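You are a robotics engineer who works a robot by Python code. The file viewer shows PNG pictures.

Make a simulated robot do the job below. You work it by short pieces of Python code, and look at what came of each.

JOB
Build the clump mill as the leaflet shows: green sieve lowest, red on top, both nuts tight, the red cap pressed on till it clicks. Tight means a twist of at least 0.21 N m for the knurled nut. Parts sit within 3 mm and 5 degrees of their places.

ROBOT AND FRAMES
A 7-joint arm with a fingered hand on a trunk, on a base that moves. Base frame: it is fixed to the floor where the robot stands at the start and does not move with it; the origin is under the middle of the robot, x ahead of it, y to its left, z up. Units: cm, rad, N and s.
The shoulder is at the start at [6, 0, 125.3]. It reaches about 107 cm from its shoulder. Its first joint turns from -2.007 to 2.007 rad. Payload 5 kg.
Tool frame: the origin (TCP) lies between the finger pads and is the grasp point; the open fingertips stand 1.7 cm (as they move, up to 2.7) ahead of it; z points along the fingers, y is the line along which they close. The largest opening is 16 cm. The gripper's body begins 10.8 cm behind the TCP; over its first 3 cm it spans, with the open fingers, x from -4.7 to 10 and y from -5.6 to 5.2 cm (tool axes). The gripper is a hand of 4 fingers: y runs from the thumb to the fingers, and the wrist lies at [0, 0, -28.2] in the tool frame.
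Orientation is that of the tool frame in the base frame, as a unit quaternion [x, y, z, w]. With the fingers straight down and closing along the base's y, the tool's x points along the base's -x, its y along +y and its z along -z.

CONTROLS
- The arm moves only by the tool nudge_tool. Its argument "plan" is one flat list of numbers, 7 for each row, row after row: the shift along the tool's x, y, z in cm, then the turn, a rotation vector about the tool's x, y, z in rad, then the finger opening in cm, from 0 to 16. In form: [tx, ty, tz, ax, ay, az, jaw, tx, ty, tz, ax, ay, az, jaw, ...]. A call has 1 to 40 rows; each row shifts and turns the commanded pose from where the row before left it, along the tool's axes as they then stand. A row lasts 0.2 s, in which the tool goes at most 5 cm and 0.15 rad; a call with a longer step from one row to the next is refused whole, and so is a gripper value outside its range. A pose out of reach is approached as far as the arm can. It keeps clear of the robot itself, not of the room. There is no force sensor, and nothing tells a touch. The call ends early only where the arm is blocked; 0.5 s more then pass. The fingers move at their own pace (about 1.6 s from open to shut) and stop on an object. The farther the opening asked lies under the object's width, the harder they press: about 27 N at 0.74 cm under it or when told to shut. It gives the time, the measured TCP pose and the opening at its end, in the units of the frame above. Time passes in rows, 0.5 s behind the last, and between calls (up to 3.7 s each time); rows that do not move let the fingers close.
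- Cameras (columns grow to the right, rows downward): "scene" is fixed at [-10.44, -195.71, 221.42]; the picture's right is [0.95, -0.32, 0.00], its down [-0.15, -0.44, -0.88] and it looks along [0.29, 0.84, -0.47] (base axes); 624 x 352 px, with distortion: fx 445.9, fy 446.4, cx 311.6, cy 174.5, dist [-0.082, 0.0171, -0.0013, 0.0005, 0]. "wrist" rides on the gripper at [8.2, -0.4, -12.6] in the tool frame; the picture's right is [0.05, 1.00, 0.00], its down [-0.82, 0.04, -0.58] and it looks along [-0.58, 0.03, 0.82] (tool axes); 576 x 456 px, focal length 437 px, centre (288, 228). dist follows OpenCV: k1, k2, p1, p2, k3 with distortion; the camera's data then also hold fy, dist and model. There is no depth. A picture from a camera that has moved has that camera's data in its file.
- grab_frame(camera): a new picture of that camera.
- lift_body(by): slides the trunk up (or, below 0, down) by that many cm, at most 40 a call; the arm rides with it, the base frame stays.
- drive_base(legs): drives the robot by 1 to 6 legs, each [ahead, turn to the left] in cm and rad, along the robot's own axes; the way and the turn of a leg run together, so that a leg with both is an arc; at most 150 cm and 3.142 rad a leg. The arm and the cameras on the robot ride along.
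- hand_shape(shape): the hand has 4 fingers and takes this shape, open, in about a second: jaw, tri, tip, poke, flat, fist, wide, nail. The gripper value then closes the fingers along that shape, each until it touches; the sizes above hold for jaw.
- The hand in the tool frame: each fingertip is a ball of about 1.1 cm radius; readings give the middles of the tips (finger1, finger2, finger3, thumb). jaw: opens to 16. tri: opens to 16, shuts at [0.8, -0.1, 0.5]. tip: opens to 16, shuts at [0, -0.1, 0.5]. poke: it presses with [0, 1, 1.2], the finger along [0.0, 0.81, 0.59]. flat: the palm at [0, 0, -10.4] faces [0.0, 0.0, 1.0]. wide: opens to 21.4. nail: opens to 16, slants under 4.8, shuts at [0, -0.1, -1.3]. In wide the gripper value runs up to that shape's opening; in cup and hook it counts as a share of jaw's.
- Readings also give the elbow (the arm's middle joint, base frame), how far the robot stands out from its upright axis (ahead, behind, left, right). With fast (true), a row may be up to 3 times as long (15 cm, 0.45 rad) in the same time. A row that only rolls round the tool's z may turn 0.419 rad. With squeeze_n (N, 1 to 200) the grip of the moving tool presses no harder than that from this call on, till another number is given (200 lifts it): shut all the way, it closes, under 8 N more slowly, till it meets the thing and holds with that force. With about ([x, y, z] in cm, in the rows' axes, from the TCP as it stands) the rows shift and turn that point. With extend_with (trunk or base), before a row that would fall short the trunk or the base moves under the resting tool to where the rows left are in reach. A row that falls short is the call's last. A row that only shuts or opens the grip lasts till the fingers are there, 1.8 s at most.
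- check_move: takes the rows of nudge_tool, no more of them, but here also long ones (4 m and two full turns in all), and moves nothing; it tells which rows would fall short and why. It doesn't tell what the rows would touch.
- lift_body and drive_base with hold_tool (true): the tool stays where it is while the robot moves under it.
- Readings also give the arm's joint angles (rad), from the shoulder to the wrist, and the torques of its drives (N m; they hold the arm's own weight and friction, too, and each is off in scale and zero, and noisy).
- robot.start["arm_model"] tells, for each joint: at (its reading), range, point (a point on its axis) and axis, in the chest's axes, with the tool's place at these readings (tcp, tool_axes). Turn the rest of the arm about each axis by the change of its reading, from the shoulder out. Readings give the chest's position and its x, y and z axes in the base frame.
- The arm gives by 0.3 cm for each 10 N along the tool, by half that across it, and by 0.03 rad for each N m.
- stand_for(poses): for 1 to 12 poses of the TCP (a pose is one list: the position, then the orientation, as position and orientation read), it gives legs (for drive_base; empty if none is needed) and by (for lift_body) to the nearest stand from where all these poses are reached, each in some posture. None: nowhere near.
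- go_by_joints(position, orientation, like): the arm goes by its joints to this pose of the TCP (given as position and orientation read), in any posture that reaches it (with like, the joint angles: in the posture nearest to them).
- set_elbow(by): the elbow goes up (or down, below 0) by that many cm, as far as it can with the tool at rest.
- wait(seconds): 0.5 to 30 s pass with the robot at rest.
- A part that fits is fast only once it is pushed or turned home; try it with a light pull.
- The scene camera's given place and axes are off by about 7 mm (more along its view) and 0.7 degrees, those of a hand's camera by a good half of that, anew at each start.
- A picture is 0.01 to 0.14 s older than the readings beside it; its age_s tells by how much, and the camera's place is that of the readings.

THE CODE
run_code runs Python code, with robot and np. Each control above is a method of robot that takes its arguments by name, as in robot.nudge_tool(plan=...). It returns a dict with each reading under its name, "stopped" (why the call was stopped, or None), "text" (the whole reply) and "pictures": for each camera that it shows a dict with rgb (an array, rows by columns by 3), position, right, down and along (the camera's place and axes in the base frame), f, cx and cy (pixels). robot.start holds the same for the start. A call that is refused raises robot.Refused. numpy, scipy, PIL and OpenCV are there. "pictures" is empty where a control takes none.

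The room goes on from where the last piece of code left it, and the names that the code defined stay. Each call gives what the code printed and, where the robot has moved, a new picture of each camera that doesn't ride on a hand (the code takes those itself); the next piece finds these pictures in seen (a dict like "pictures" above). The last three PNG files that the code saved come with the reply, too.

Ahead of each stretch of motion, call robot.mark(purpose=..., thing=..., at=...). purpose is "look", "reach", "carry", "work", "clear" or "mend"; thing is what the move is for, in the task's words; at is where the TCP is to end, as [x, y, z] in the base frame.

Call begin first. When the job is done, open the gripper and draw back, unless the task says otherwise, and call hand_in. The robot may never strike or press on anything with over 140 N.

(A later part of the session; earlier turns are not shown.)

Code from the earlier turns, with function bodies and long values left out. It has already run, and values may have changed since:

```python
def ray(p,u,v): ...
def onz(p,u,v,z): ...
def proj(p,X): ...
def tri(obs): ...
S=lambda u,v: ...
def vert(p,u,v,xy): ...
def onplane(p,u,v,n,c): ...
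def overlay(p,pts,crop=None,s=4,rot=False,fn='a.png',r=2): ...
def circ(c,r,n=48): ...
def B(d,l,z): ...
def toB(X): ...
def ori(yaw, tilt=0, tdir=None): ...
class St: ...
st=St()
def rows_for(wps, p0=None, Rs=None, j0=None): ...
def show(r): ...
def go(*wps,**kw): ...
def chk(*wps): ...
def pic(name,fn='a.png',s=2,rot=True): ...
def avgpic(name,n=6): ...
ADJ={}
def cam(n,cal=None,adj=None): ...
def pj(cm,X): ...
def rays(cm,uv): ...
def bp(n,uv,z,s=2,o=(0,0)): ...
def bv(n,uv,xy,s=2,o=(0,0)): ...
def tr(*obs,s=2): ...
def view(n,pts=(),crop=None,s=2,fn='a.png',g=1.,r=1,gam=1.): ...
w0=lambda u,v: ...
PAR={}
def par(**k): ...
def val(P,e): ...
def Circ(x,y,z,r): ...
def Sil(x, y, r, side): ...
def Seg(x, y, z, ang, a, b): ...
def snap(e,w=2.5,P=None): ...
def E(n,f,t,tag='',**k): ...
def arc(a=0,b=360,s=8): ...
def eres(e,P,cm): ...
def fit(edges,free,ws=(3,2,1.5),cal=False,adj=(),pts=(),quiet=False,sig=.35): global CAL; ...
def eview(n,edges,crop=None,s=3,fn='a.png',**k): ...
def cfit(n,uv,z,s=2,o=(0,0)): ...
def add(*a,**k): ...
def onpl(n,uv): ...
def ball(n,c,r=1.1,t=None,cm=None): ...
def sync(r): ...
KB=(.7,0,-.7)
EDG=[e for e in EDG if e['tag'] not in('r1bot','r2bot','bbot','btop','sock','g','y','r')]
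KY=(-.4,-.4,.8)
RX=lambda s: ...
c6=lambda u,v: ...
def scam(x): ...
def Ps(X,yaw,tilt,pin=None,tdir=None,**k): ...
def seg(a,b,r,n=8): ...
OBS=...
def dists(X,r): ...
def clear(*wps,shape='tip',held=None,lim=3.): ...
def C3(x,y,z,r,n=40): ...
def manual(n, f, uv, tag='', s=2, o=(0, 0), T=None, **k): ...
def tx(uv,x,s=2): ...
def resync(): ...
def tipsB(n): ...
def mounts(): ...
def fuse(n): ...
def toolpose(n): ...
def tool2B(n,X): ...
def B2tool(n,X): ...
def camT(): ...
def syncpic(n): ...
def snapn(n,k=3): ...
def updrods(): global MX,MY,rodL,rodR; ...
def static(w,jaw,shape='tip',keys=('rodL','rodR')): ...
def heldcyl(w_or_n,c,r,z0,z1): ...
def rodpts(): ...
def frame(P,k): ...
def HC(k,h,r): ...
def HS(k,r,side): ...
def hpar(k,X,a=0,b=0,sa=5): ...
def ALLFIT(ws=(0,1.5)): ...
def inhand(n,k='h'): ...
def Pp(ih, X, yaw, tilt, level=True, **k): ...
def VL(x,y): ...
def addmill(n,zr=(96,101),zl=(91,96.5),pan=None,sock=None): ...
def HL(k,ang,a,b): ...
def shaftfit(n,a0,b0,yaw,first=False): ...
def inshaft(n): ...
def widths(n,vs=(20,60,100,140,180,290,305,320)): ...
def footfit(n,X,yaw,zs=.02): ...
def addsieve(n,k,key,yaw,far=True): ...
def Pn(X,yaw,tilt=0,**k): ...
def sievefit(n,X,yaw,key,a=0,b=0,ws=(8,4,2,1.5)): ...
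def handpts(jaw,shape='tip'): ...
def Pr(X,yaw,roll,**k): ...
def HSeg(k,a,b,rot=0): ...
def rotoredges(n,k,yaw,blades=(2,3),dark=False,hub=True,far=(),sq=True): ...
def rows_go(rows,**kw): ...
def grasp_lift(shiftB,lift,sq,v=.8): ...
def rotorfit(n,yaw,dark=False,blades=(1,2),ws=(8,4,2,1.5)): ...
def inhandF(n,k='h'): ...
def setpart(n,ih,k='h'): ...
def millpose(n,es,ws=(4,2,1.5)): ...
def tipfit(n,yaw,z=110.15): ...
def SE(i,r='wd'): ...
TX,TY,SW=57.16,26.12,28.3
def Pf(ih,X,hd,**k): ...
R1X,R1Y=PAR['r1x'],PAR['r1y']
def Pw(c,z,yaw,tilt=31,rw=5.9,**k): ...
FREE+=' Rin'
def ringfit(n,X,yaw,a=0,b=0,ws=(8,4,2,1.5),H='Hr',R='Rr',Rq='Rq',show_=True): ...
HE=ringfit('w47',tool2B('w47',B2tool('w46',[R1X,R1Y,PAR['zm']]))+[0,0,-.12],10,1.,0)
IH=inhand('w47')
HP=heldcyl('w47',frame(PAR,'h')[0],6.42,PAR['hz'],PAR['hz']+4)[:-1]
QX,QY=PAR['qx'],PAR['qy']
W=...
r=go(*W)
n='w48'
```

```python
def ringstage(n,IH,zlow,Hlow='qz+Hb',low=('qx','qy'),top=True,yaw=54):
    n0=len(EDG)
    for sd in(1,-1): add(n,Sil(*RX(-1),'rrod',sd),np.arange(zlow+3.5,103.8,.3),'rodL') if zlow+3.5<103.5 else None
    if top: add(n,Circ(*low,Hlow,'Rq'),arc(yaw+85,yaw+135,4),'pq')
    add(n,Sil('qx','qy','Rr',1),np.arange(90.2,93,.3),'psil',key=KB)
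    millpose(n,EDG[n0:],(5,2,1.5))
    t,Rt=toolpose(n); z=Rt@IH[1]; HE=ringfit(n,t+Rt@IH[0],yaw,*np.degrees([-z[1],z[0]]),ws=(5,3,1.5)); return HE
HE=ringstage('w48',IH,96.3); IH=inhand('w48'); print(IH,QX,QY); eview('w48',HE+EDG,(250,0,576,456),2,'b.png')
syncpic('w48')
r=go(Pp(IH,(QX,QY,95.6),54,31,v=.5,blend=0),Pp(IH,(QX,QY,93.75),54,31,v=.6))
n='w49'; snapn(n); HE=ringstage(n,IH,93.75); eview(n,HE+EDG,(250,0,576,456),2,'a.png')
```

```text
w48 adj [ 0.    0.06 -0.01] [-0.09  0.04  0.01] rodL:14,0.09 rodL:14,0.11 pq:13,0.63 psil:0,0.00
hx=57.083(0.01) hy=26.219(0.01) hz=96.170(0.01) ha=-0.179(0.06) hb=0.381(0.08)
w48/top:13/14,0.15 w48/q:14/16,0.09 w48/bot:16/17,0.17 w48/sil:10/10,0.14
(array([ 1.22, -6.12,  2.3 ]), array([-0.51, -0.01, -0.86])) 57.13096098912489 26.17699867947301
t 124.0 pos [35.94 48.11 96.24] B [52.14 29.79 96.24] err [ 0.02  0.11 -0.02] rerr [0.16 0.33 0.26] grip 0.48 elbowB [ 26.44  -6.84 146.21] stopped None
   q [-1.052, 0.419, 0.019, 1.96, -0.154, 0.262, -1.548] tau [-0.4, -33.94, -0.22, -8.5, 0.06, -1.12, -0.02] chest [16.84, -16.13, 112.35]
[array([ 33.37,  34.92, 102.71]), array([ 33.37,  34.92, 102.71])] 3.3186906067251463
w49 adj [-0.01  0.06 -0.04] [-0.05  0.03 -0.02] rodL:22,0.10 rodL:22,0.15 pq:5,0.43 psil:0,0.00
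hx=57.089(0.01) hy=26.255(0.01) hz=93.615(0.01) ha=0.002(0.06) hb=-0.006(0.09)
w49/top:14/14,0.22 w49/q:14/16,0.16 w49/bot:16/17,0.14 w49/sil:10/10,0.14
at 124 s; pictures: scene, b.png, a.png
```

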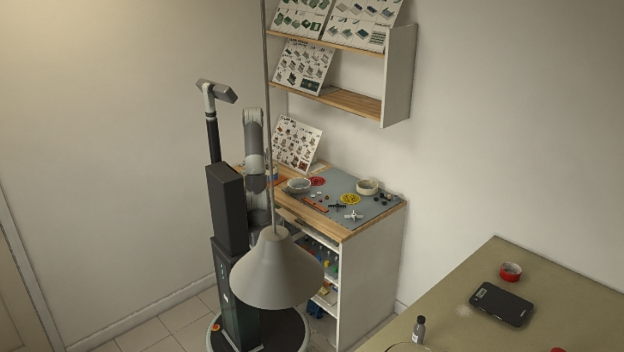

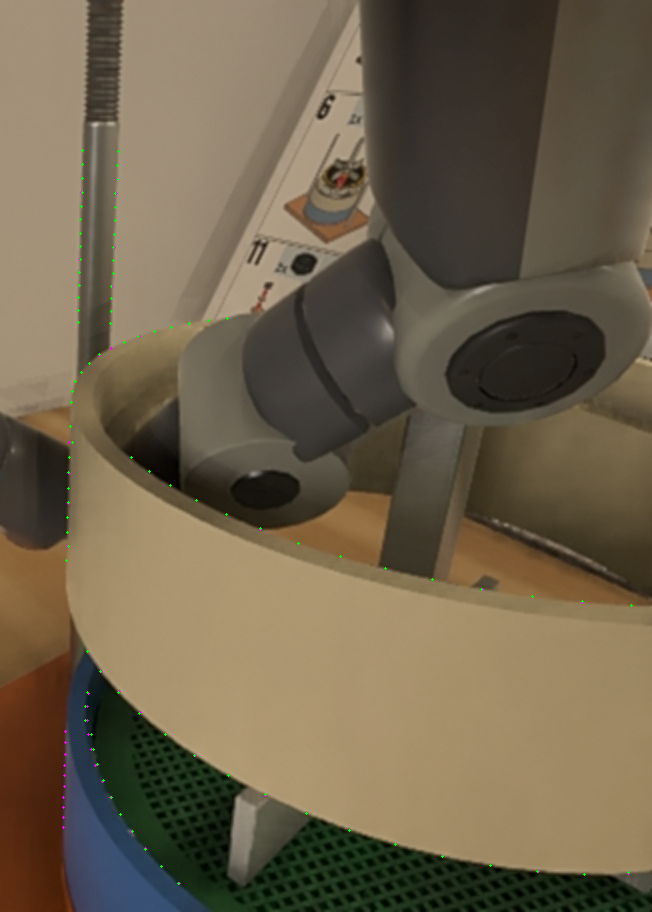

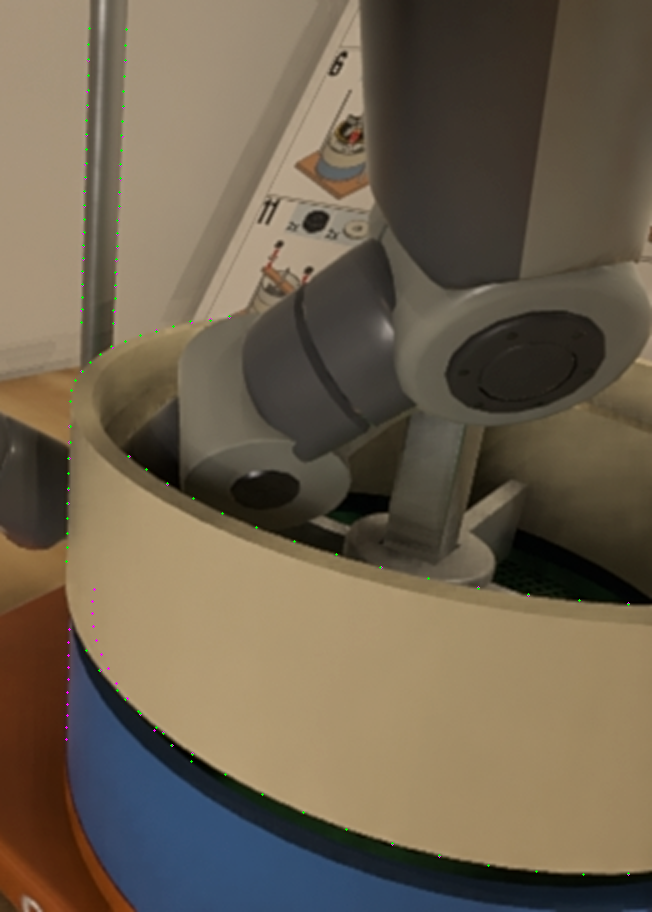

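```python
n='w49'; n0=len(EDG)
add(n,Circ('qx','qy','qz+Hb','Rr'),arc(165,235,4),'pout',key=(.2,.5,.8)); add(n,Circ('qx','qy','qz+hf','Rr'),arc(150,185,4),'pbot',key=KB); add(n,Circ('qx','qy','qz+Hb','Rq'),arc(195,240,4),'pq',key=(.2,.3,.9))
EDG=[e for e in EDG if not(e['n']==n and e['tag']=='psil') and not(e['n']==n and e['tag']=='pq' and e.get('key') is None)]
millpose(n,[e for e in EDG if e['n']==n],(4,2,1.5)); t,Rt=toolpose(n); HE=ringfit(n,t+Rt@IH[0],54,ws=(4,2,1.5)); IH=inhand(n)
eview(n,HE+EDG,(270,280,576,456),3,'b.png',gam=.7)
syncpic(n); ZP=PAR['qz']+PAR['Hb']; print(ZP)
r=go(Pp(IH,(QX,QY,ZP+.15),54,31,n=1,blend=0),Pp(IH,(QX,QY,ZP-PAR['hf']-.05),54,31,v=.25))
n='w50'; snapn(n); view(n,[],(250,0,576,456),2,'a.png',gam=.8); print(tool2B(n,IH[0]))
```

```text
w49 adj [-0.02  0.09  0.  ] [-0.04  0.07 -0.06] rodL:22,0.12 rodL:22,0.13 pout:11,1.49 pbot:8,0.19 pq:12,0.20
hx=57.106(0.01) hy=26.273(0.01) hz=93.584(0.01) ha=-0.015(0.06) hb=-0.059(0.09)
w49/top:14/14,0.22 w49/q:14/16,0.15 w49/bot:16/17,0.13 w49/sil:10/10,0.14
93.33042630682282
t 125.2 pos [35.98 47.86 95.52] B [52.08 29.54 95.52] err [ 0.05 -0.19  0.13] rerr [0.08 0.06 0.26] grip 0.48 elbowB [ 26.68  -6.16 145.51] stopped None
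   q [-1.051, 0.429, 0.019, 1.965, -0.15, 0.243, -1.543] tau [-0.28, -32.73, -0.59, -8.9, -0.05, -1.19, -0.02] chest [16.85, -16.14, 112.35]
[array([ 33.47,  34.65, 102.15]), array([ 33.47,  34.65, 102.15])] 4.962144401803119
[57.08 26.06 93.03]
at 125 s; pictures: scene, b.png, a.png
```

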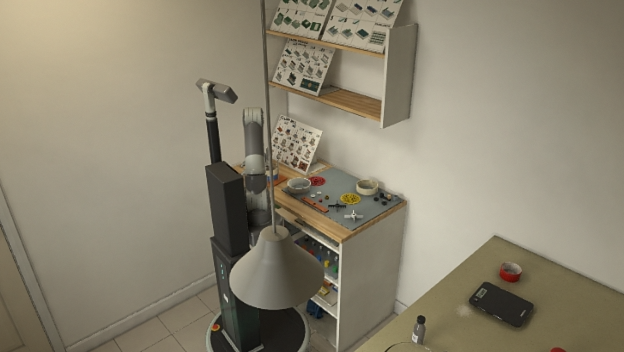

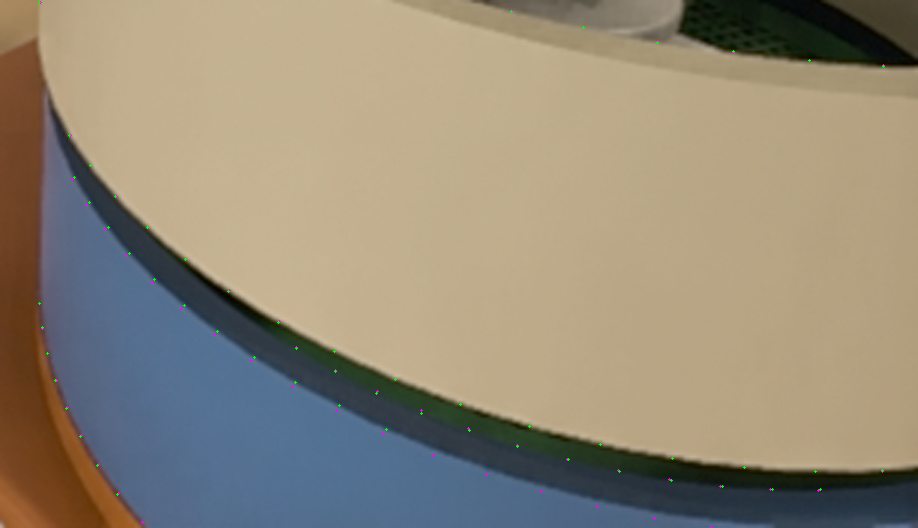

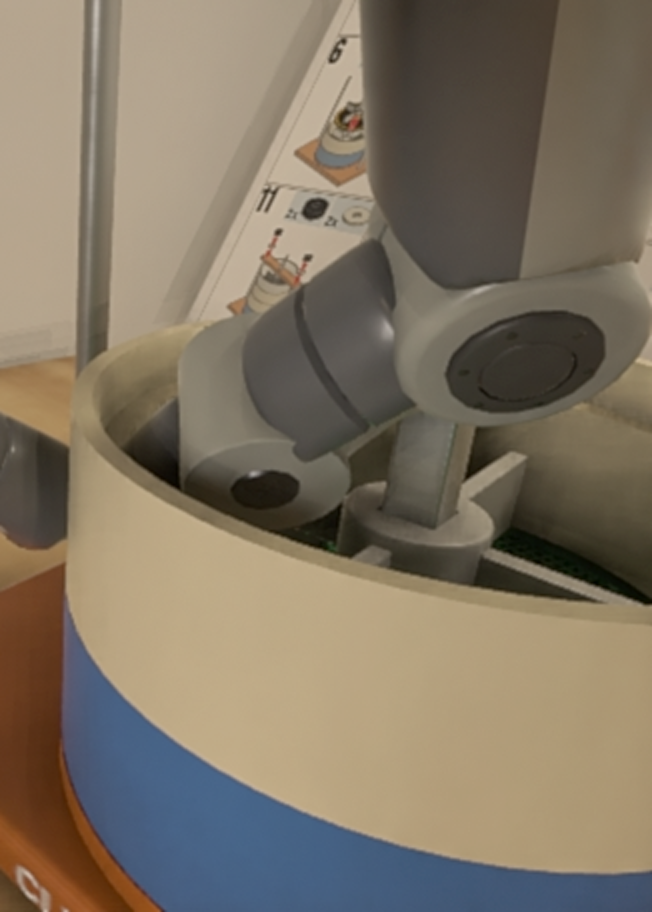

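```python
robot.mark(purpose='clear',thing='beige ring',at=list(Ps((47,20,109),48,22)['p']))
r=go(dict(jaw=2.3,n=1)); print(r['fingertips'])
OBS['pan']=('v',QX,QY,96.95,6.42)
W=[dict(p=st.p+[0,0,4.2],v=1.5,blend=1),Ps((47,20,109),48,22,v=3.5)]
clear(*W); r=go(*W)
r=robot.hand_shape(shape='nail'); show(r); st.jaw=16
n='w51'; snapn(n)
par(u1x=(QX,.3),u1y=(QY,.3),u1z=(92.92,.5))
view(n,[C3('qx','qy','u1z+Hr','Rr',60),rodpts(),[[TX,TY,z] for z in np.arange(96.15,110.2,1)]],gam=.8)
```

```text
t 126.7 pos [35.99 47.86 95.57] B [52.09 29.54 95.57] err [ 0.06 -0.19  0.18] rerr [ 0.16 -0.17  0.11] grip 2.33 elbowB [ 26.71  -6.41 145.97] stopped None
   q [-1.054, 0.428, 0.016, 1.965, -0.154, 0.244, -1.541] tau [0.05, -31.89, -0.33, -7.86, 0.11, -0.99, 0.04] chest [16.84, -16.15, 112.35]
[[3.01, 12.18, -1.23], [-0.01, 2.15, 0.63], [-3.04, 12.4, -1.37], [-0.04, -2.45, 0.4]]
8 rows, reach 50.6 {'shaft': (0.3, 0), 'pan': (-1.8, 0)} every row is in reach

t 128.8 pos [ 35.04  36.8  109.62] B [ 46.81  19.78 109.62] err [-0.03 -0.1   0.16] rerr [0.32 0.06 0.03] grip 2.33 elbowB [ 18.37 -17.72 150.88] stopped None
   q [-1.019, 0.04, 0.037, 2.023, -0.267, 0.803, -1.637] tau [-0.66, -22.39, -0.23, -9.45, 0.05, -0.68, 0.02] chest [16.85, -16.13, 112.35]
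t 129.7 pos [ 35.04  36.82 109.61] B [ 46.82  19.79 109.61] err [-0.03 -0.08  0.15] rerr [0.17 0.23 0.14] grip 16.0 elbowB [ 18.49 -17.74 150.77] stopped None
   q [-1.019, 0.044, 0.037, 2.019, -0.271, 0.808, -1.637] tau [-0.09, -21.89, -0.2, -9.09, 0.08, -0.69, 0.02] chest [16.84, -16.15, 112.35]
[array([ 31.43,  24.97, 118.04]), array([ 31.43,  24.97, 118.04])] 1.7639320378492527
at 130 s; pictures: scene, a.png
```

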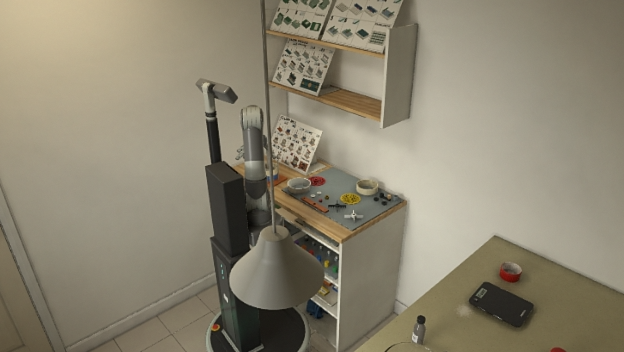

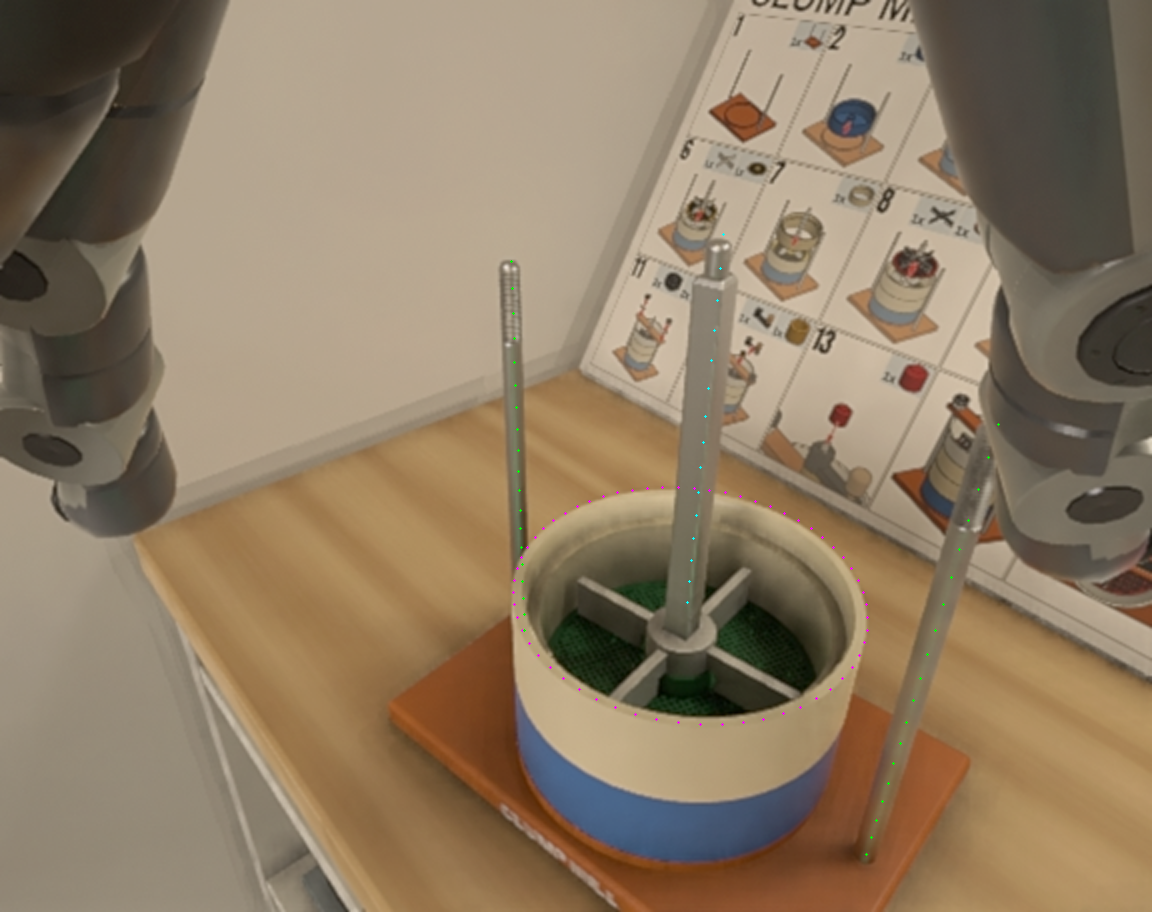

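```python
n='w51'; n0=len(EDG)
for sd in(1,-1): add(n,Sil(*RX(-1),'rrod',sd),np.arange(96,103.8,.5),'rodL'); add(n,Sil(*RX(1),'rrod',sd),np.arange(90,103.5,.8),'rodR')
add(n,Circ(*RX(-1),'zrod','rrod'),arc(0,110,20),'topL'); add(n,Circ('qx','qy','qz+Hb','Rr'),arc(150,280,5),'seam',key=(-.7,-.3,.5)); add(n,Circ('qx','qy','qz+hf','Rr'),arc(160,270,5),'pbot',key=KB)
add(n,Circ(*RX(1),'zq','rrod'),arc(150,250,20),'rodbase')
millpose(n,EDG[n0:],(5,2,1.5))
add(n,Circ('u1x','u1y','u1z+Hr','Rr'),np.r_[arc(-50,20,5),arc(55,120,5)],'u1top'); add(n,Circ('u1x','u1y','u1z+Hr','Rq'),arc(160,280,5),'u1q',key=(.6,.6,.4))
fit(EDG[-2:],'u1x u1y u1z',ws=(4,2,1.5)); FREE+=' u1x u1y u1z'
ALLFIT((1.5,)); QX,QY=PAR['qx'],PAR['qy']; print({k:round(PAR[k],2) for k in 'qx qy qz u1x u1y u1z Hr Hb hf'.split()})
par(sw=(9,10),wd=(.696,.01),sbx=(QX,.07),sby=(QY,.07),stx=(QX,.15),sty=(QY,.15))
es=[E(n,SE(i),np.arange(97,108.4,.5),'e%d'%i) for i in(1,2,3)]+[E('w44',SE(i),np.arange(101,108.4,.5),'e%d'%i) for i in(1,2,3)]
fit(es,'sw sbx sby stx sty',ws=(5,3,2)); TE=tipfit(n,40,110.1)
YX,YY=PAR['yx'],PAR['yy']
W=[Ps((52,2,108),32,12,jaw=9),Pn((68,-22,99),6,jaw=4.4),Pn((YX-.3,YY,92),0,v=3,jaw=4.2)]
syncpic(n); clear(*W,shape='nail')
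robot.mark(purpose='reach',thing='yellow sieve',at=list(Pn((YX,YY,89.25),0)['p']))
r=go(*W); print(r['fingertips'])
n='w52'; snapn(n); view(n,[C3('yx','yy','zm+ts','Rs'),C3('yx','yy','zm+Hh','Rh',20),C3('r2x','r2y','zm+Hr','Rr')],gam=.9)
```

```text
w51 adj [ 0.08 -0.06  0.01] [ 0.1   0.03 -0.06] rodL:16,0.13 rodR:17,0.26 rodL:16,0.16 rodR:17,0.33 topL:6,0.47 seam:27,0.25 pbot:23,0.07 rodbase:6,0.11
u1x=57.162(0.02) u1y=26.147(0.01) u1z=92.962(0.02)
w51/u1top:29/29,0.04 w51/u1q:25/25,0.17
CAL [-0.16  0.23 -0.76] [ 0.08 -0.17  0.57] {'zm': 89.04, 'zp': 89.19, 'zr': 89.91, 'zrod': 107.25, 'mx': 57.09, 'my': 26.18, 'ma': -80.7, 'hs': 8.6}
{'qx': 57.11, 'qy': 26.15, 'qz': 89.6, 'u1x': 57.15, 'u1y': 26.13, 'u1z': 92.97, 'Hr': 4.0, 'Hb': 3.76, 'hf': 0.4}
sw=11.586(0.22) sbx=57.124(0.03) sby=26.084(0.03) stx=57.217(0.01) sty=26.204(0.02)
w51/e1:23/23,0.22 w51/e2:15/23,0.57 w51/e3:21/23,0.31 w44/e1:15/15,0.13 w44/e2:15/15,0.09 w44/e3:15/15,0.19
tx_=57.093(0.05) ty_=26.080(0.04) tz_=110.100(0.02) rp=0.368(0.01)
w51/ps:7/8,0.10 w51/ps:8/8,0.28 w51/pt:10/11,0.16
17 rows, reach 61.8 {} every row is in reach

t 133.6 pos [80.31  6.05 92.17] B [ 76.06 -26.48  92.17] err [ 0.11 -0.01  0.17] rerr [-0.11 -0.02 -0.18] grip 4.14 elbowB [ 42.32 -17.21 139.27] stopped None
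   q [-0.34, 0.707, -0.429, 1.534, 0.021, 1.141, -2.176] tau [-0.08, -37.84, -4.86, -8.11, 0.26, 0.06, -0.04] chest [16.81, -16.17, 112.35]
[[2.99, 12.57, -1.43], [0.02, 3.13, -1.25], [-2.98, 12.41, -1.6], [0.03, -3.4, -1.39]]
[array([ 72.9 ,   2.21, 104.68]), array([ 72.9 ,   2.21, 104.68])] 3.128563596491228
at 134 s; pictures: scene, a.png
```

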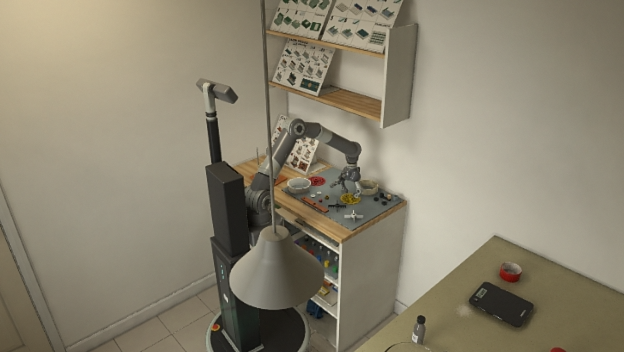

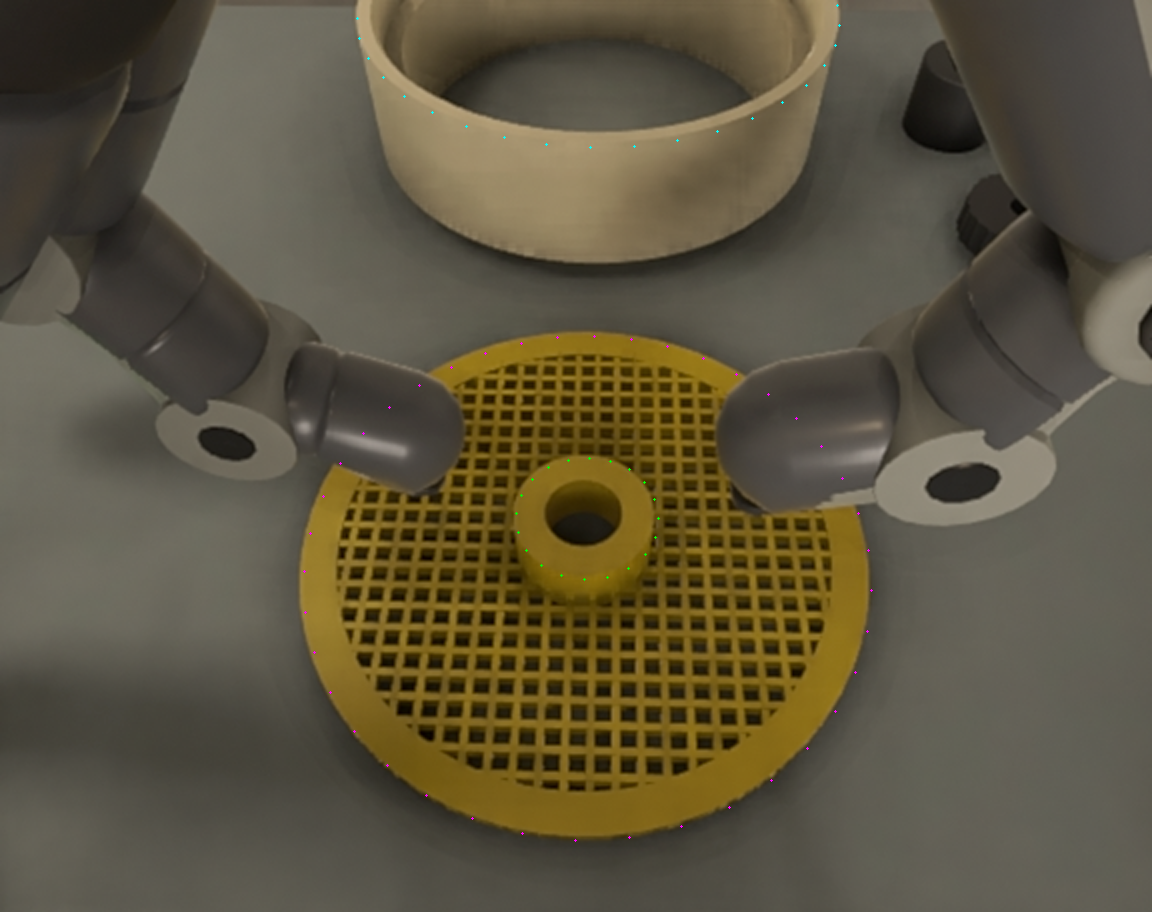

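```python
def sieveloc(n,k,key,yaw):
    par(**{k+'x':(PAR[k+'x'],1),k+'y':(PAR[k+'y'],1)}); x,y=k+'x',k+'y'
    es=[E(n,Circ(x,y,'zm+ts*.5','Rs'),arc(yaw+100,yaw+260,6),'near',key=key),E(n,Circ(x,y,'zm+ts','Rs'),arc(yaw-25,yaw+25,5),'far',key=key),E(n,Circ(x,y,'zm+Hh','rh'),arc(0,340,20),'hole',key=(.5,.6,.5))]
    return es
par(y2x=YX,y2y=YY)
es=sieveloc(n,'y2',KY,0)+[E(n,Circ('r2x','r2y','zm+hf','Rr'),arc(120,240,6),'r2bot',key=(-.6,-.6,-.4)),E(n,Circ('r2x','r2y','zm+Hr','Rq'),arc(120,240,6),'r2q',key=(.6,.6,.4))]
fit(es,'y2x y2y',ws=(5,3,1.5),adj=[n]); print(ADJ[n][:3]); YX,YY=PAR['y2x'],PAR['y2y']
syncpic(n)
r=go(Pn((YX,YY,PAR['zm']+PAR['ts']-.02),0,v=.8,jaw=4.0)); print(r['fingertips'])
n='w53'; snapn(n); es=sieveloc(n,'y2',KY,0); fit(es,'',ws=(6,3,1.5),adj=[n]); print('hub base in tool',B2tool(n,[YX,YY,PAR['zm']+PAR['ts']])); eview(n,es,None,2,'a.png')
```

```text
y2x=76.247(0.01) y2y=-26.553(0.02)
w52/near:27/27,0.15 w52/far:11/11,0.07 w52/hole:18/18,0.64 w52/r2bot:21/21,0.16 w52/r2q:21/21,0.18
[0.01 0.05 0.06]
t 134.8 pos [80.37  6.15 89.39] B [ 76.16 -26.41  89.39] err [-0.06 -0.09  0.16] rerr [ 0.05 -0.22  0.4 ] grip 4.01 elbowB [ 43.66 -17.33 138.2 ] stopped None
   q [-0.328, 0.747, -0.408, 1.539, 0.049, 1.084, -2.169] tau [-0.21, -39.49, -4.45, -7.44, 0.3, -0.09, -0.02] chest [16.84, -16.16, 112.34]
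[[2.99, 12.57, -1.43], [0.01, 2.96, -1.2], [-2.98, 12.41, -1.6], [0.0, -3.3, -1.48]]
[array([ 73.07,   2.43, 102.02]), array([ 73.07,   2.43, 102.02])] 0.7938786854288499

w53/near:27/27,0.13 w53/far:11/11,0.06 w53/hole:18/18,0.66
hub base in tool [-0.06 -0.2   0.11]
at 135 s; pictures: scene, a.png
```

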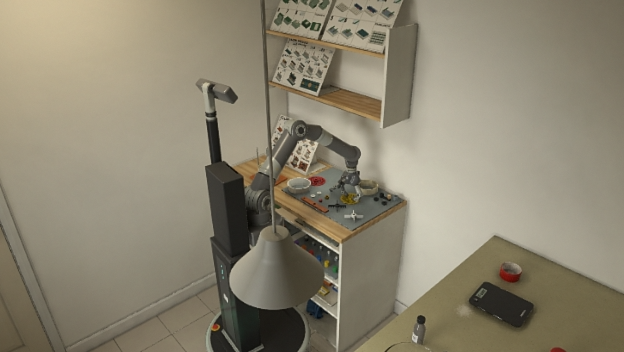

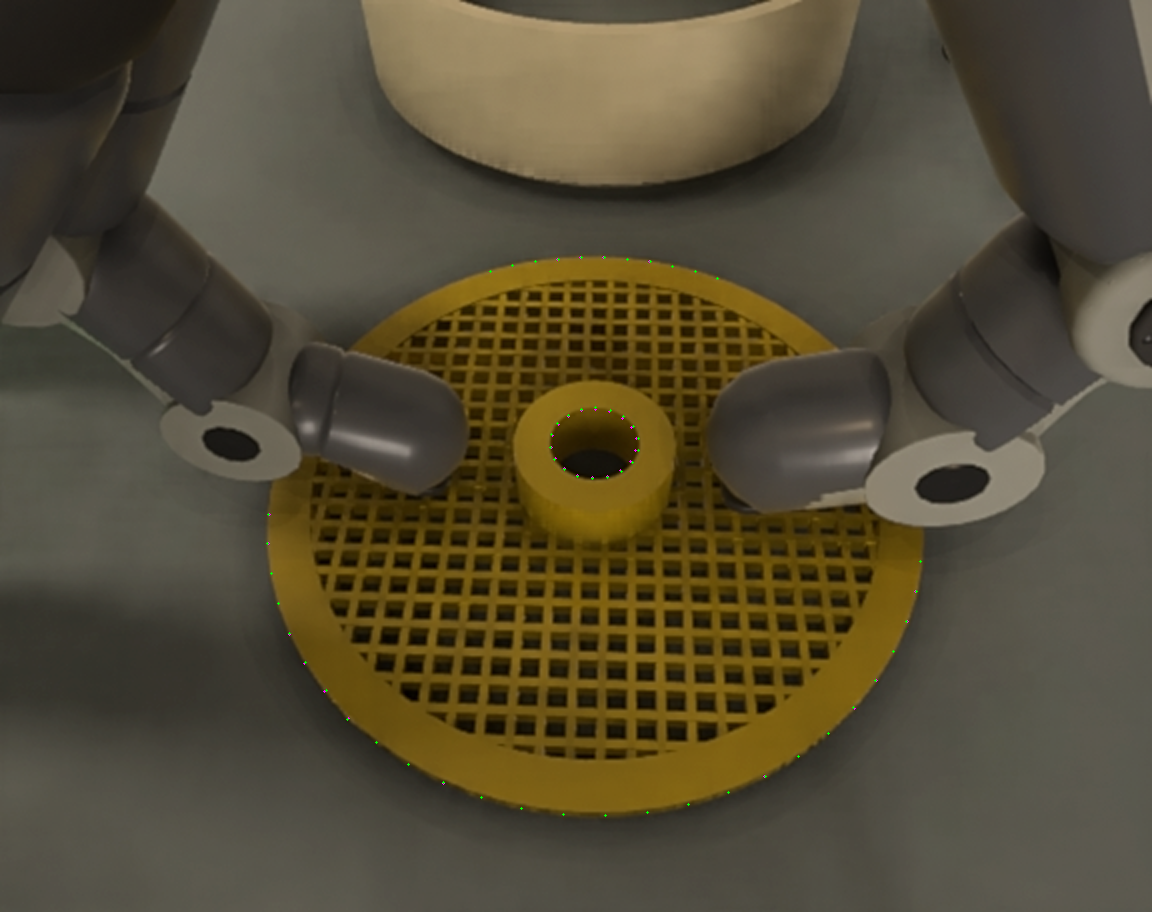

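```python
robot.mark(purpose='carry',thing='yellow sieve',at=list(Pn((QX,QY,100.2),52)['p']))
r=grasp_lift((.04,0,-.1),2.4,6)
PAR['rh']=.735
n='w54'; snapn(n); HE=sievefit(n,tool2B(n,[0,-.27,.7]),0,KY); eview(n,HE,(120,120,480,430),3,'a.png',gam=.8); IH=inhand(n); print(IH)
```

```text
t 137.0 pos [80.53  6.19 91.75] B [ 76.32 -26.43  91.75] err [ 0.06 -0.06  0.22] rerr [ 0.05 -0.22  0.4 ] grip 1.89 elbowB [ 42.7  -17.78 139.07] stopped None
   q [-0.332, 0.717, -0.412, 1.525, 0.016, 1.131, -2.171] tau [0.41, -38.45, -4.09, -8.27, 0.14, 0.08, -0.02] chest [16.86, -16.16, 112.34]
[[3.04, 10.37, 0.02], [-0.05, 1.96, -1.21], [-3.0, 9.96, 0.32], [0.03, -2.5, -1.46]]
[array([ 73.28,   2.54, 104.17]), array([ 73.28,   2.54, 104.17])] 1.6099981217511372
hx=76.407(0.00) hy=-26.653(0.00) hz=90.742(0.01) ha=2.076(0.18) hb=-0.200(0.09)
w54/near:33/33,0.32 w54/far:15/15,0.81 w54/hole:18/18,0.69 w54/hub:6/9,1.18
(array([-0.03, -0.25,  0.93]), array([ 0.  , -0.04, -1.  ]))
at 137 s; pictures: scene, a.png
```

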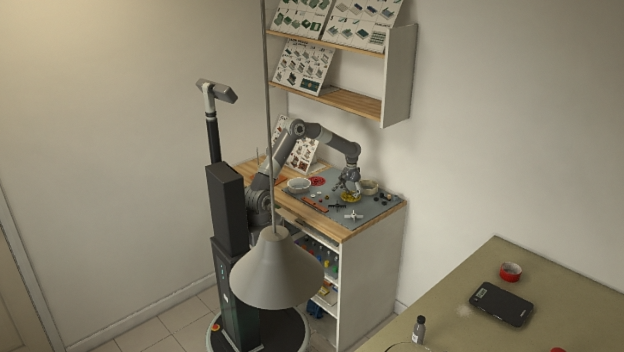

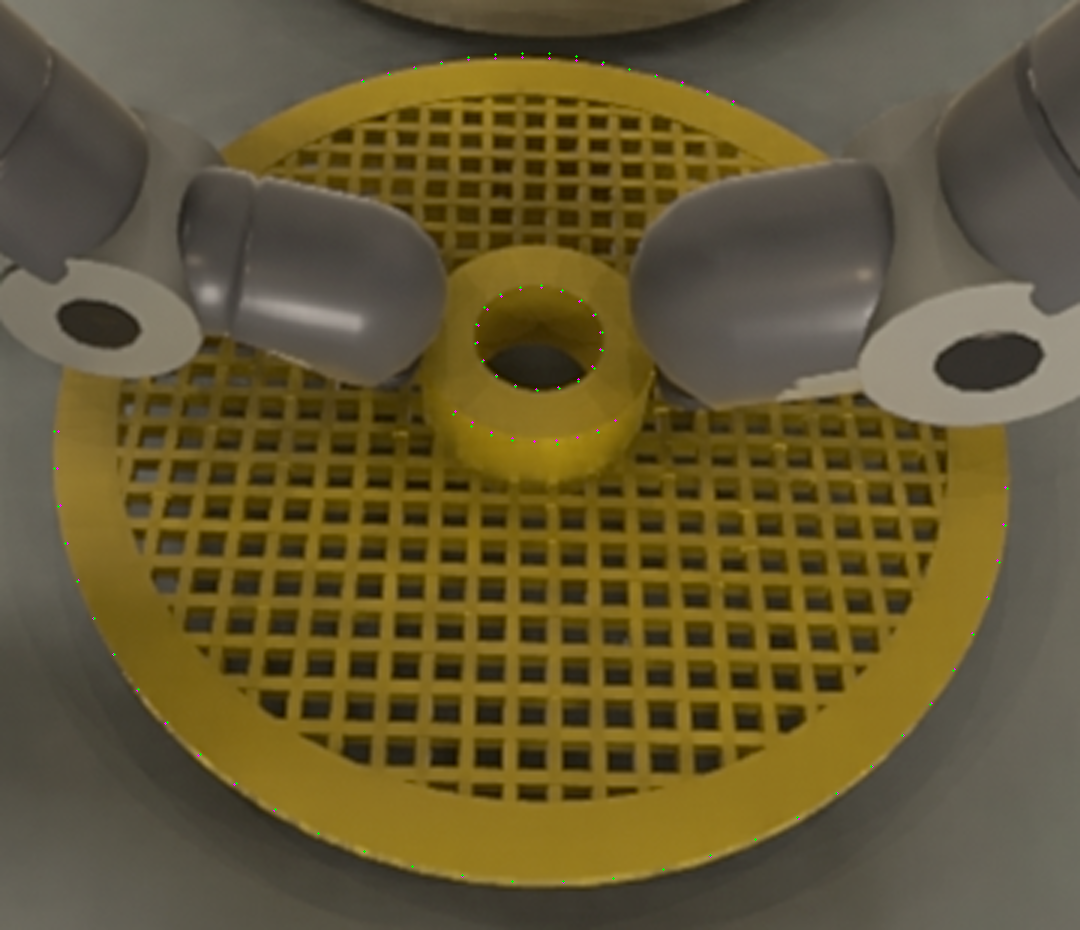

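```python
HP=heldcyl(n,frame(PAR,'h')[0],5.8,PAR['hz'],PAR['hz']+.3); syncpic(n); TX,TY=57.13,26.11; YW=52
W=[Pn((74,-24,96),3,v=3),Pn((62,-8,104),24),Pn((56,12,113),46),Pp(IH,(TX,TY,111.8),YW,0,blend=1),Pp(IH,(TX,TY,110.9),YW,0,v=.6)]
clear(*W,shape='nailheld',held=HP)
r=go(*W); print(r['fingertips'])
n='w55'; snapn(n); n0=len(EDG)
for sd in(1,-1): add(n,Sil(*RX(-1),'rrod',sd),np.arange(104.3,106.8,.3),'rodL')
add(n,Circ(*RX(-1),'zrod','rrod'),arc(20,130,20),'topL')
millpose(n,EDG[n0:],(5,2,1.5))
t,Rt=toolpose(n); z=Rt@IH[1]; HE=sievefit(n,t+Rt@IH[0],YW,KY,*np.degrees([-z[1],z[0]]),ws=(4,2,1.5)); print(inhand(n))
view(n,[circ([TX,TY,110.1],.35,12),rodpts(),C3('u1x','u1y','u1z+Hr','Rr',60)],gam=.8)
```

```text
18 rows, reach 70.1 {'shaft': (2.2, 17), 'held-shaft': (0.8, 17)} every row is in reach

t 141.1 pos [ 41.72  46.92 111.84] B [ 56.97  26.39 111.84] err [0.03 0.16 0.02] rerr [ 0.03  0.2  -0.29] grip 1.72 elbowB [ 29.98  -2.53 142.05] stopped None
   q [-1.054, 0.588, -0.115, 1.143, -0.485, 1.691, -2.145] tau [-0.35, -39.51, -1.47, -9.23, -0.05, 0.03, 0.0] chest [16.84, -16.14, 112.4]
[[2.96, 10.18, 0.18], [0.0, 1.8, -1.17], [-3.05, 9.55, 0.4], [0.03, -2.47, -1.24]]
[array([ 39.62,  38.93, 124.45]), array([ 39.62,  38.93, 124.45])] 3.735180870289149
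w55 adj [ 0.09 -0.01  0.03] [0.01 0.16 0.01] rodL:1,0.81 rodL:5,0.30 topL:2,0.71
hx=57.325(0.00) hy=26.162(0.00) hz=110.885(0.01) ha=-0.153(0.10) hb=1.234(0.13)
w55/near:33/33,0.28 w55/far:15/15,0.09 w55/hole:10/18,0.36 w55/hub:2/9,0.37
(array([-0.05, -0.29,  0.97]), array([-0.02, -0.05, -1.  ]))
at 141 s; pictures: scene, a.png
```

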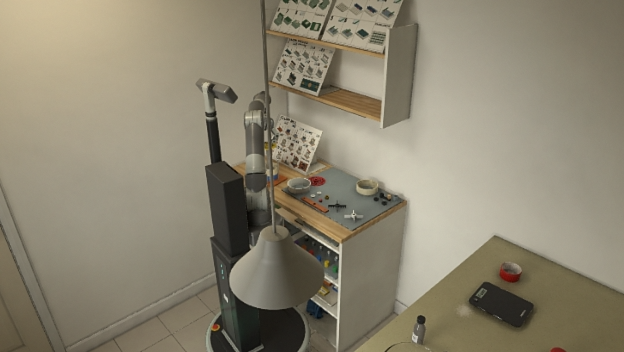

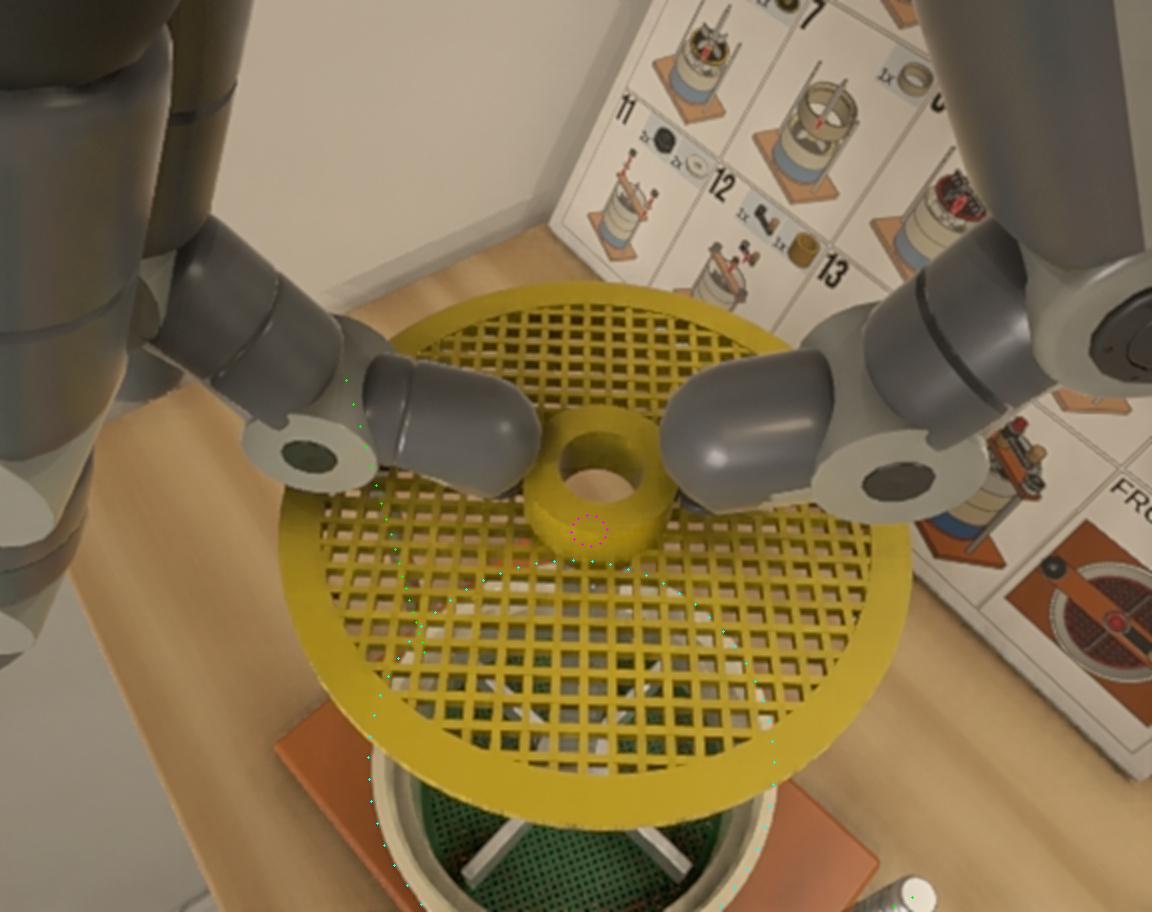

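```python
EDG=[e for e in EDG if e['n']!=n]; ADJ[n]=np.zeros(6); n0=len(EDG)
add(n,Circ(*RX(1),'zrod','rrod-.02'),arc(-50,90,20),'topR',key=(-.6,-.6,-.6))
add(n,Circ('u1x','u1y','u1z+Hr','Rr'),np.r_[arc(150,190,5),arc(275,310,5)],'u1top',key=(-.3,-.7,-.7))
add(n,Seg('mx','my','zp','ma',(6,'pw'),('pl','pw')),np.linspace(.1,.9,8),'pl');add(n,Seg('mx','my','zp','ma',('-pl','-pw'),('-pl',-4.5)),np.linspace(.1,.9,8),'pl')
millpose(n,EDG[n0:],(5,2,1.5))
t,Rt=toolpose(n); z=Rt@IH[1]; HE=sievefit(n,t+Rt@IH[0],YW,KY,*np.degrees([-z[1],z[0]]),ws=(4,2,1.5)); IH=inhand(n); print(IH)
syncpic(n)
r=go(Pp(IH,(TX,TY,110.55),YW,0,n=2,blend=0),Pp(IH,(TX,TY,109.3),YW,0,v=.4))
n='w56'; snapn(n); print(tool2B(n,IH[0])); view(n,[circ([TX,TY,110.1],.33,12)],(200,130,400,300),5,'a.png',gam=.8)
```

```text
w55 adj [ 0.06 -0.03  0.06] [0.07 0.06 0.17] topR:7,0.30 u1top:16,0.05 pl:8,0.08 pl:8,0.08
hx=57.304(0.00) hy=26.244(0.00) hz=110.872(0.01) ha=0.000(0.10) hb=1.345(0.13)
w55/near:33/33,0.28 w55/far:15/15,0.08 w55/hole:10/18,0.36 w55/hub:2/9,0.34
(array([-0.05, -0.29,  0.97]), array([-0.02, -0.05, -1.  ]))
t 142.6 pos [ 41.65  46.5  110.27] B [ 56.74  26.04 110.27] err [ 0.01 -0.25  0.02] rerr [ 0.13 -0.15  0.12] grip 1.72 elbowB [ 29.17  -2.76 142.79] stopped None
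   q [-1.065, 0.567, -0.11, 1.218, -0.469, 1.597, -2.098] tau [0.0, -39.76, -1.07, -9.63, 0.08, -0.03, -0.07] chest [16.84, -16.15, 112.4]
[array([ 39.27,  38.56, 122.76]), array([ 39.27,  38.56, 122.76])] 3.9720369355100713
[ 57.01  25.98 109.34]
at 143 s; pictures: scene, a.png
```

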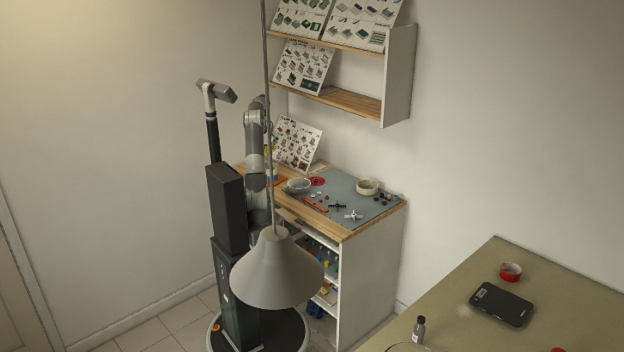

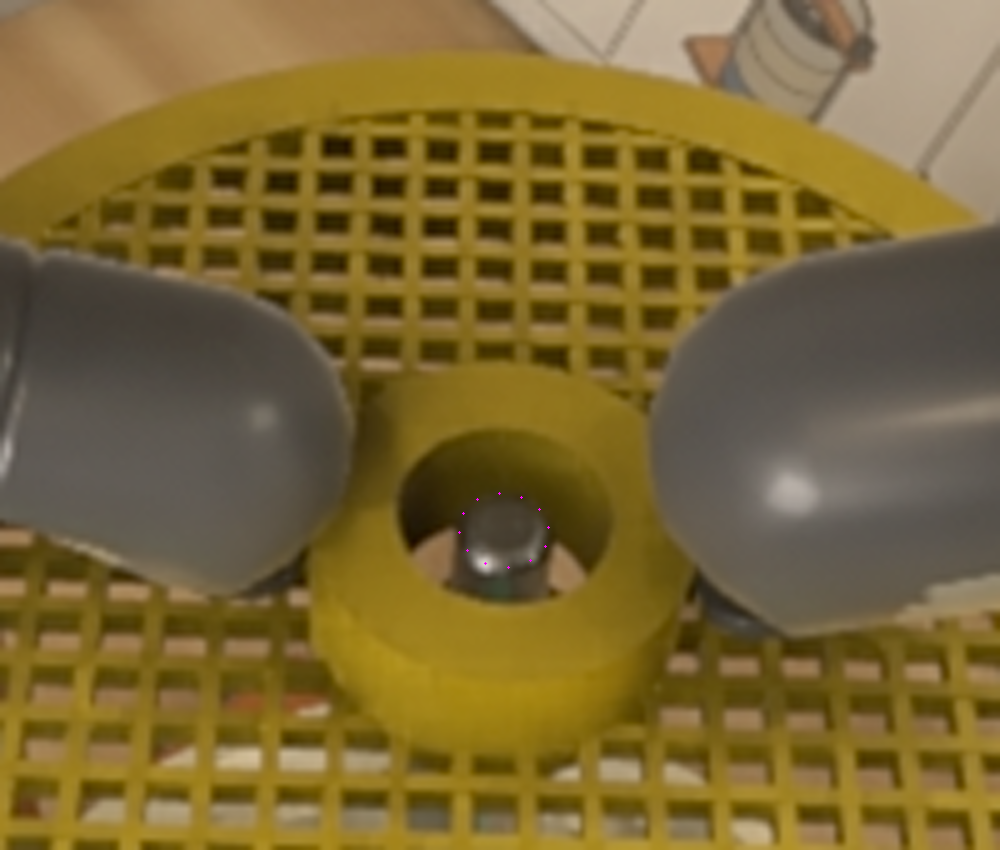

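```python
snapn('w57')
view('w57',s=2,fn='a.png')
print(IH,TX,TY,YW)
print(toolpose('w57'))
print(toB(st.p))
print(Pp(IH,(TX,TY,109.3),YW,0))
```

```text
[array([ 39.27,  38.56, 122.76]), array([ 39.27,  38.56, 122.76])] 1.8999654808317088
(array([-0.05, -0.29,  0.97]), array([-0.02, -0.05, -1.  ])) 57.13 26.11 52
(array([ 56.7 ,  26.13, 110.29]), array([[-0.61, -0.79,  0.05],
       [-0.79,  0.61, -0.02],
       [-0.02, -0.05, -1.  ]]))
[ 56.83  26.27 110.25]
{'p': array([ 41.64,  46.75, 110.25]), 'R': Rotation.from_matrix(array([[-0.25, -0.97,  0.05],
                            [-0.97,  0.25,  0.  ],
                            [-0.02, -0.05, -1.  ]]))}
at 143 s; pictures: a.png
```

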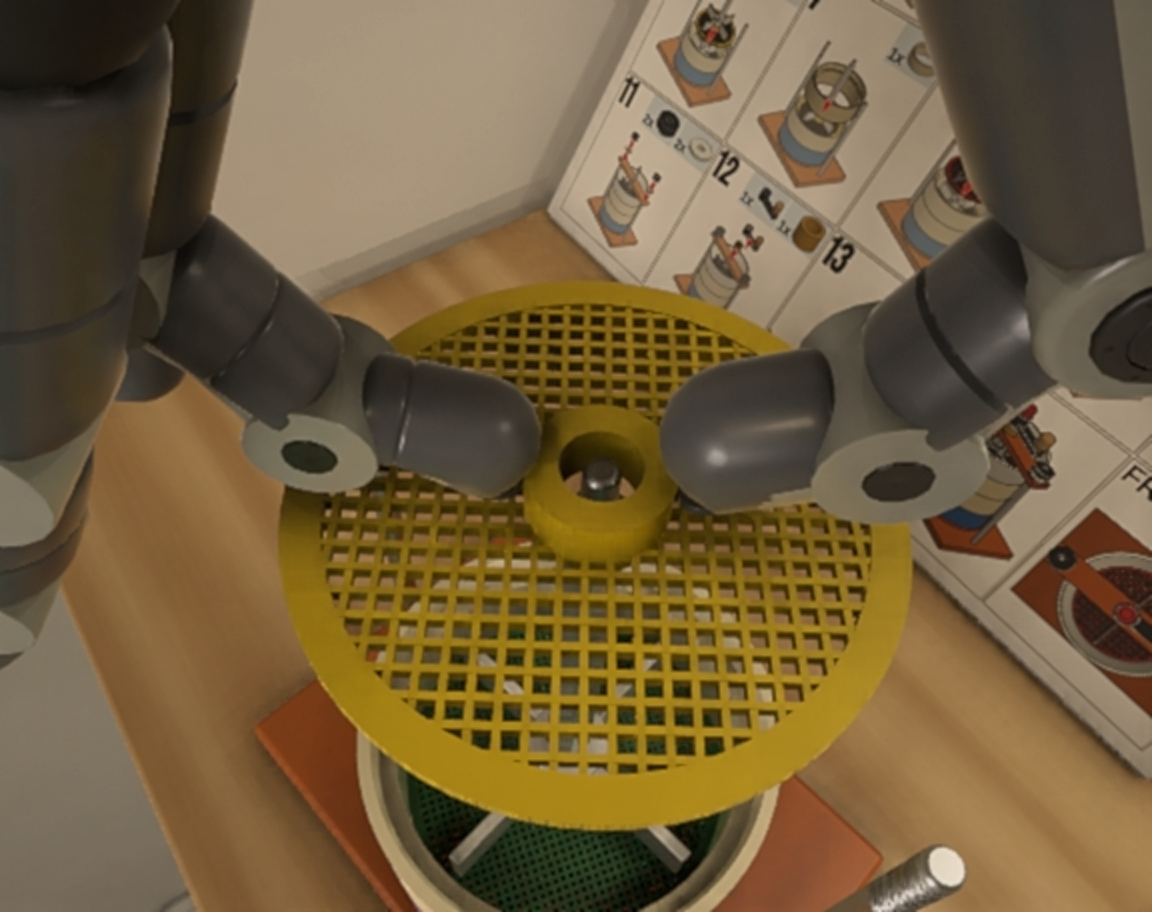

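```python
w=Pp(IH,(TX+.06,TY+.07,107.9),YW,0,v=.35)
robot.mark(purpose='carry',thing='yellow sieve',at=[float(x) for x in Pp(IH,(TX,TY,99.2),YW,0)['p']])
r=go(w)
snapn('w58'); view('w58',s=2,fn='a.png')
print(tool2B('w58',IH[0]), r['joint torques'])
```

```text
t 143.8 pos [ 41.63  46.73 108.98] B [ 56.81  26.25 108.98] err [-0.04 -0.11  0.13] rerr [ 0.13 -0.15  0.12] grip 1.72 elbowB [ 29.49  -2.9  142.6 ] stopped None
   q [-1.061, 0.578, -0.105, 1.237, -0.456, 1.56, -2.082] tau [0.2, -39.38, -1.03, -9.42, 0.11, -0.14, 0.0] chest [16.84, -16.14, 112.4]
[array([ 39.33,  38.58, 121.44]), array([ 39.33,  38.58, 121.44])] 1.2613862491877843
[ 57.08  26.08 108.04] [0.2, -39.38, -1.03, -9.42, 0.11, -0.14, 0.0]
at 144 s; pictures: scene, a.png
```

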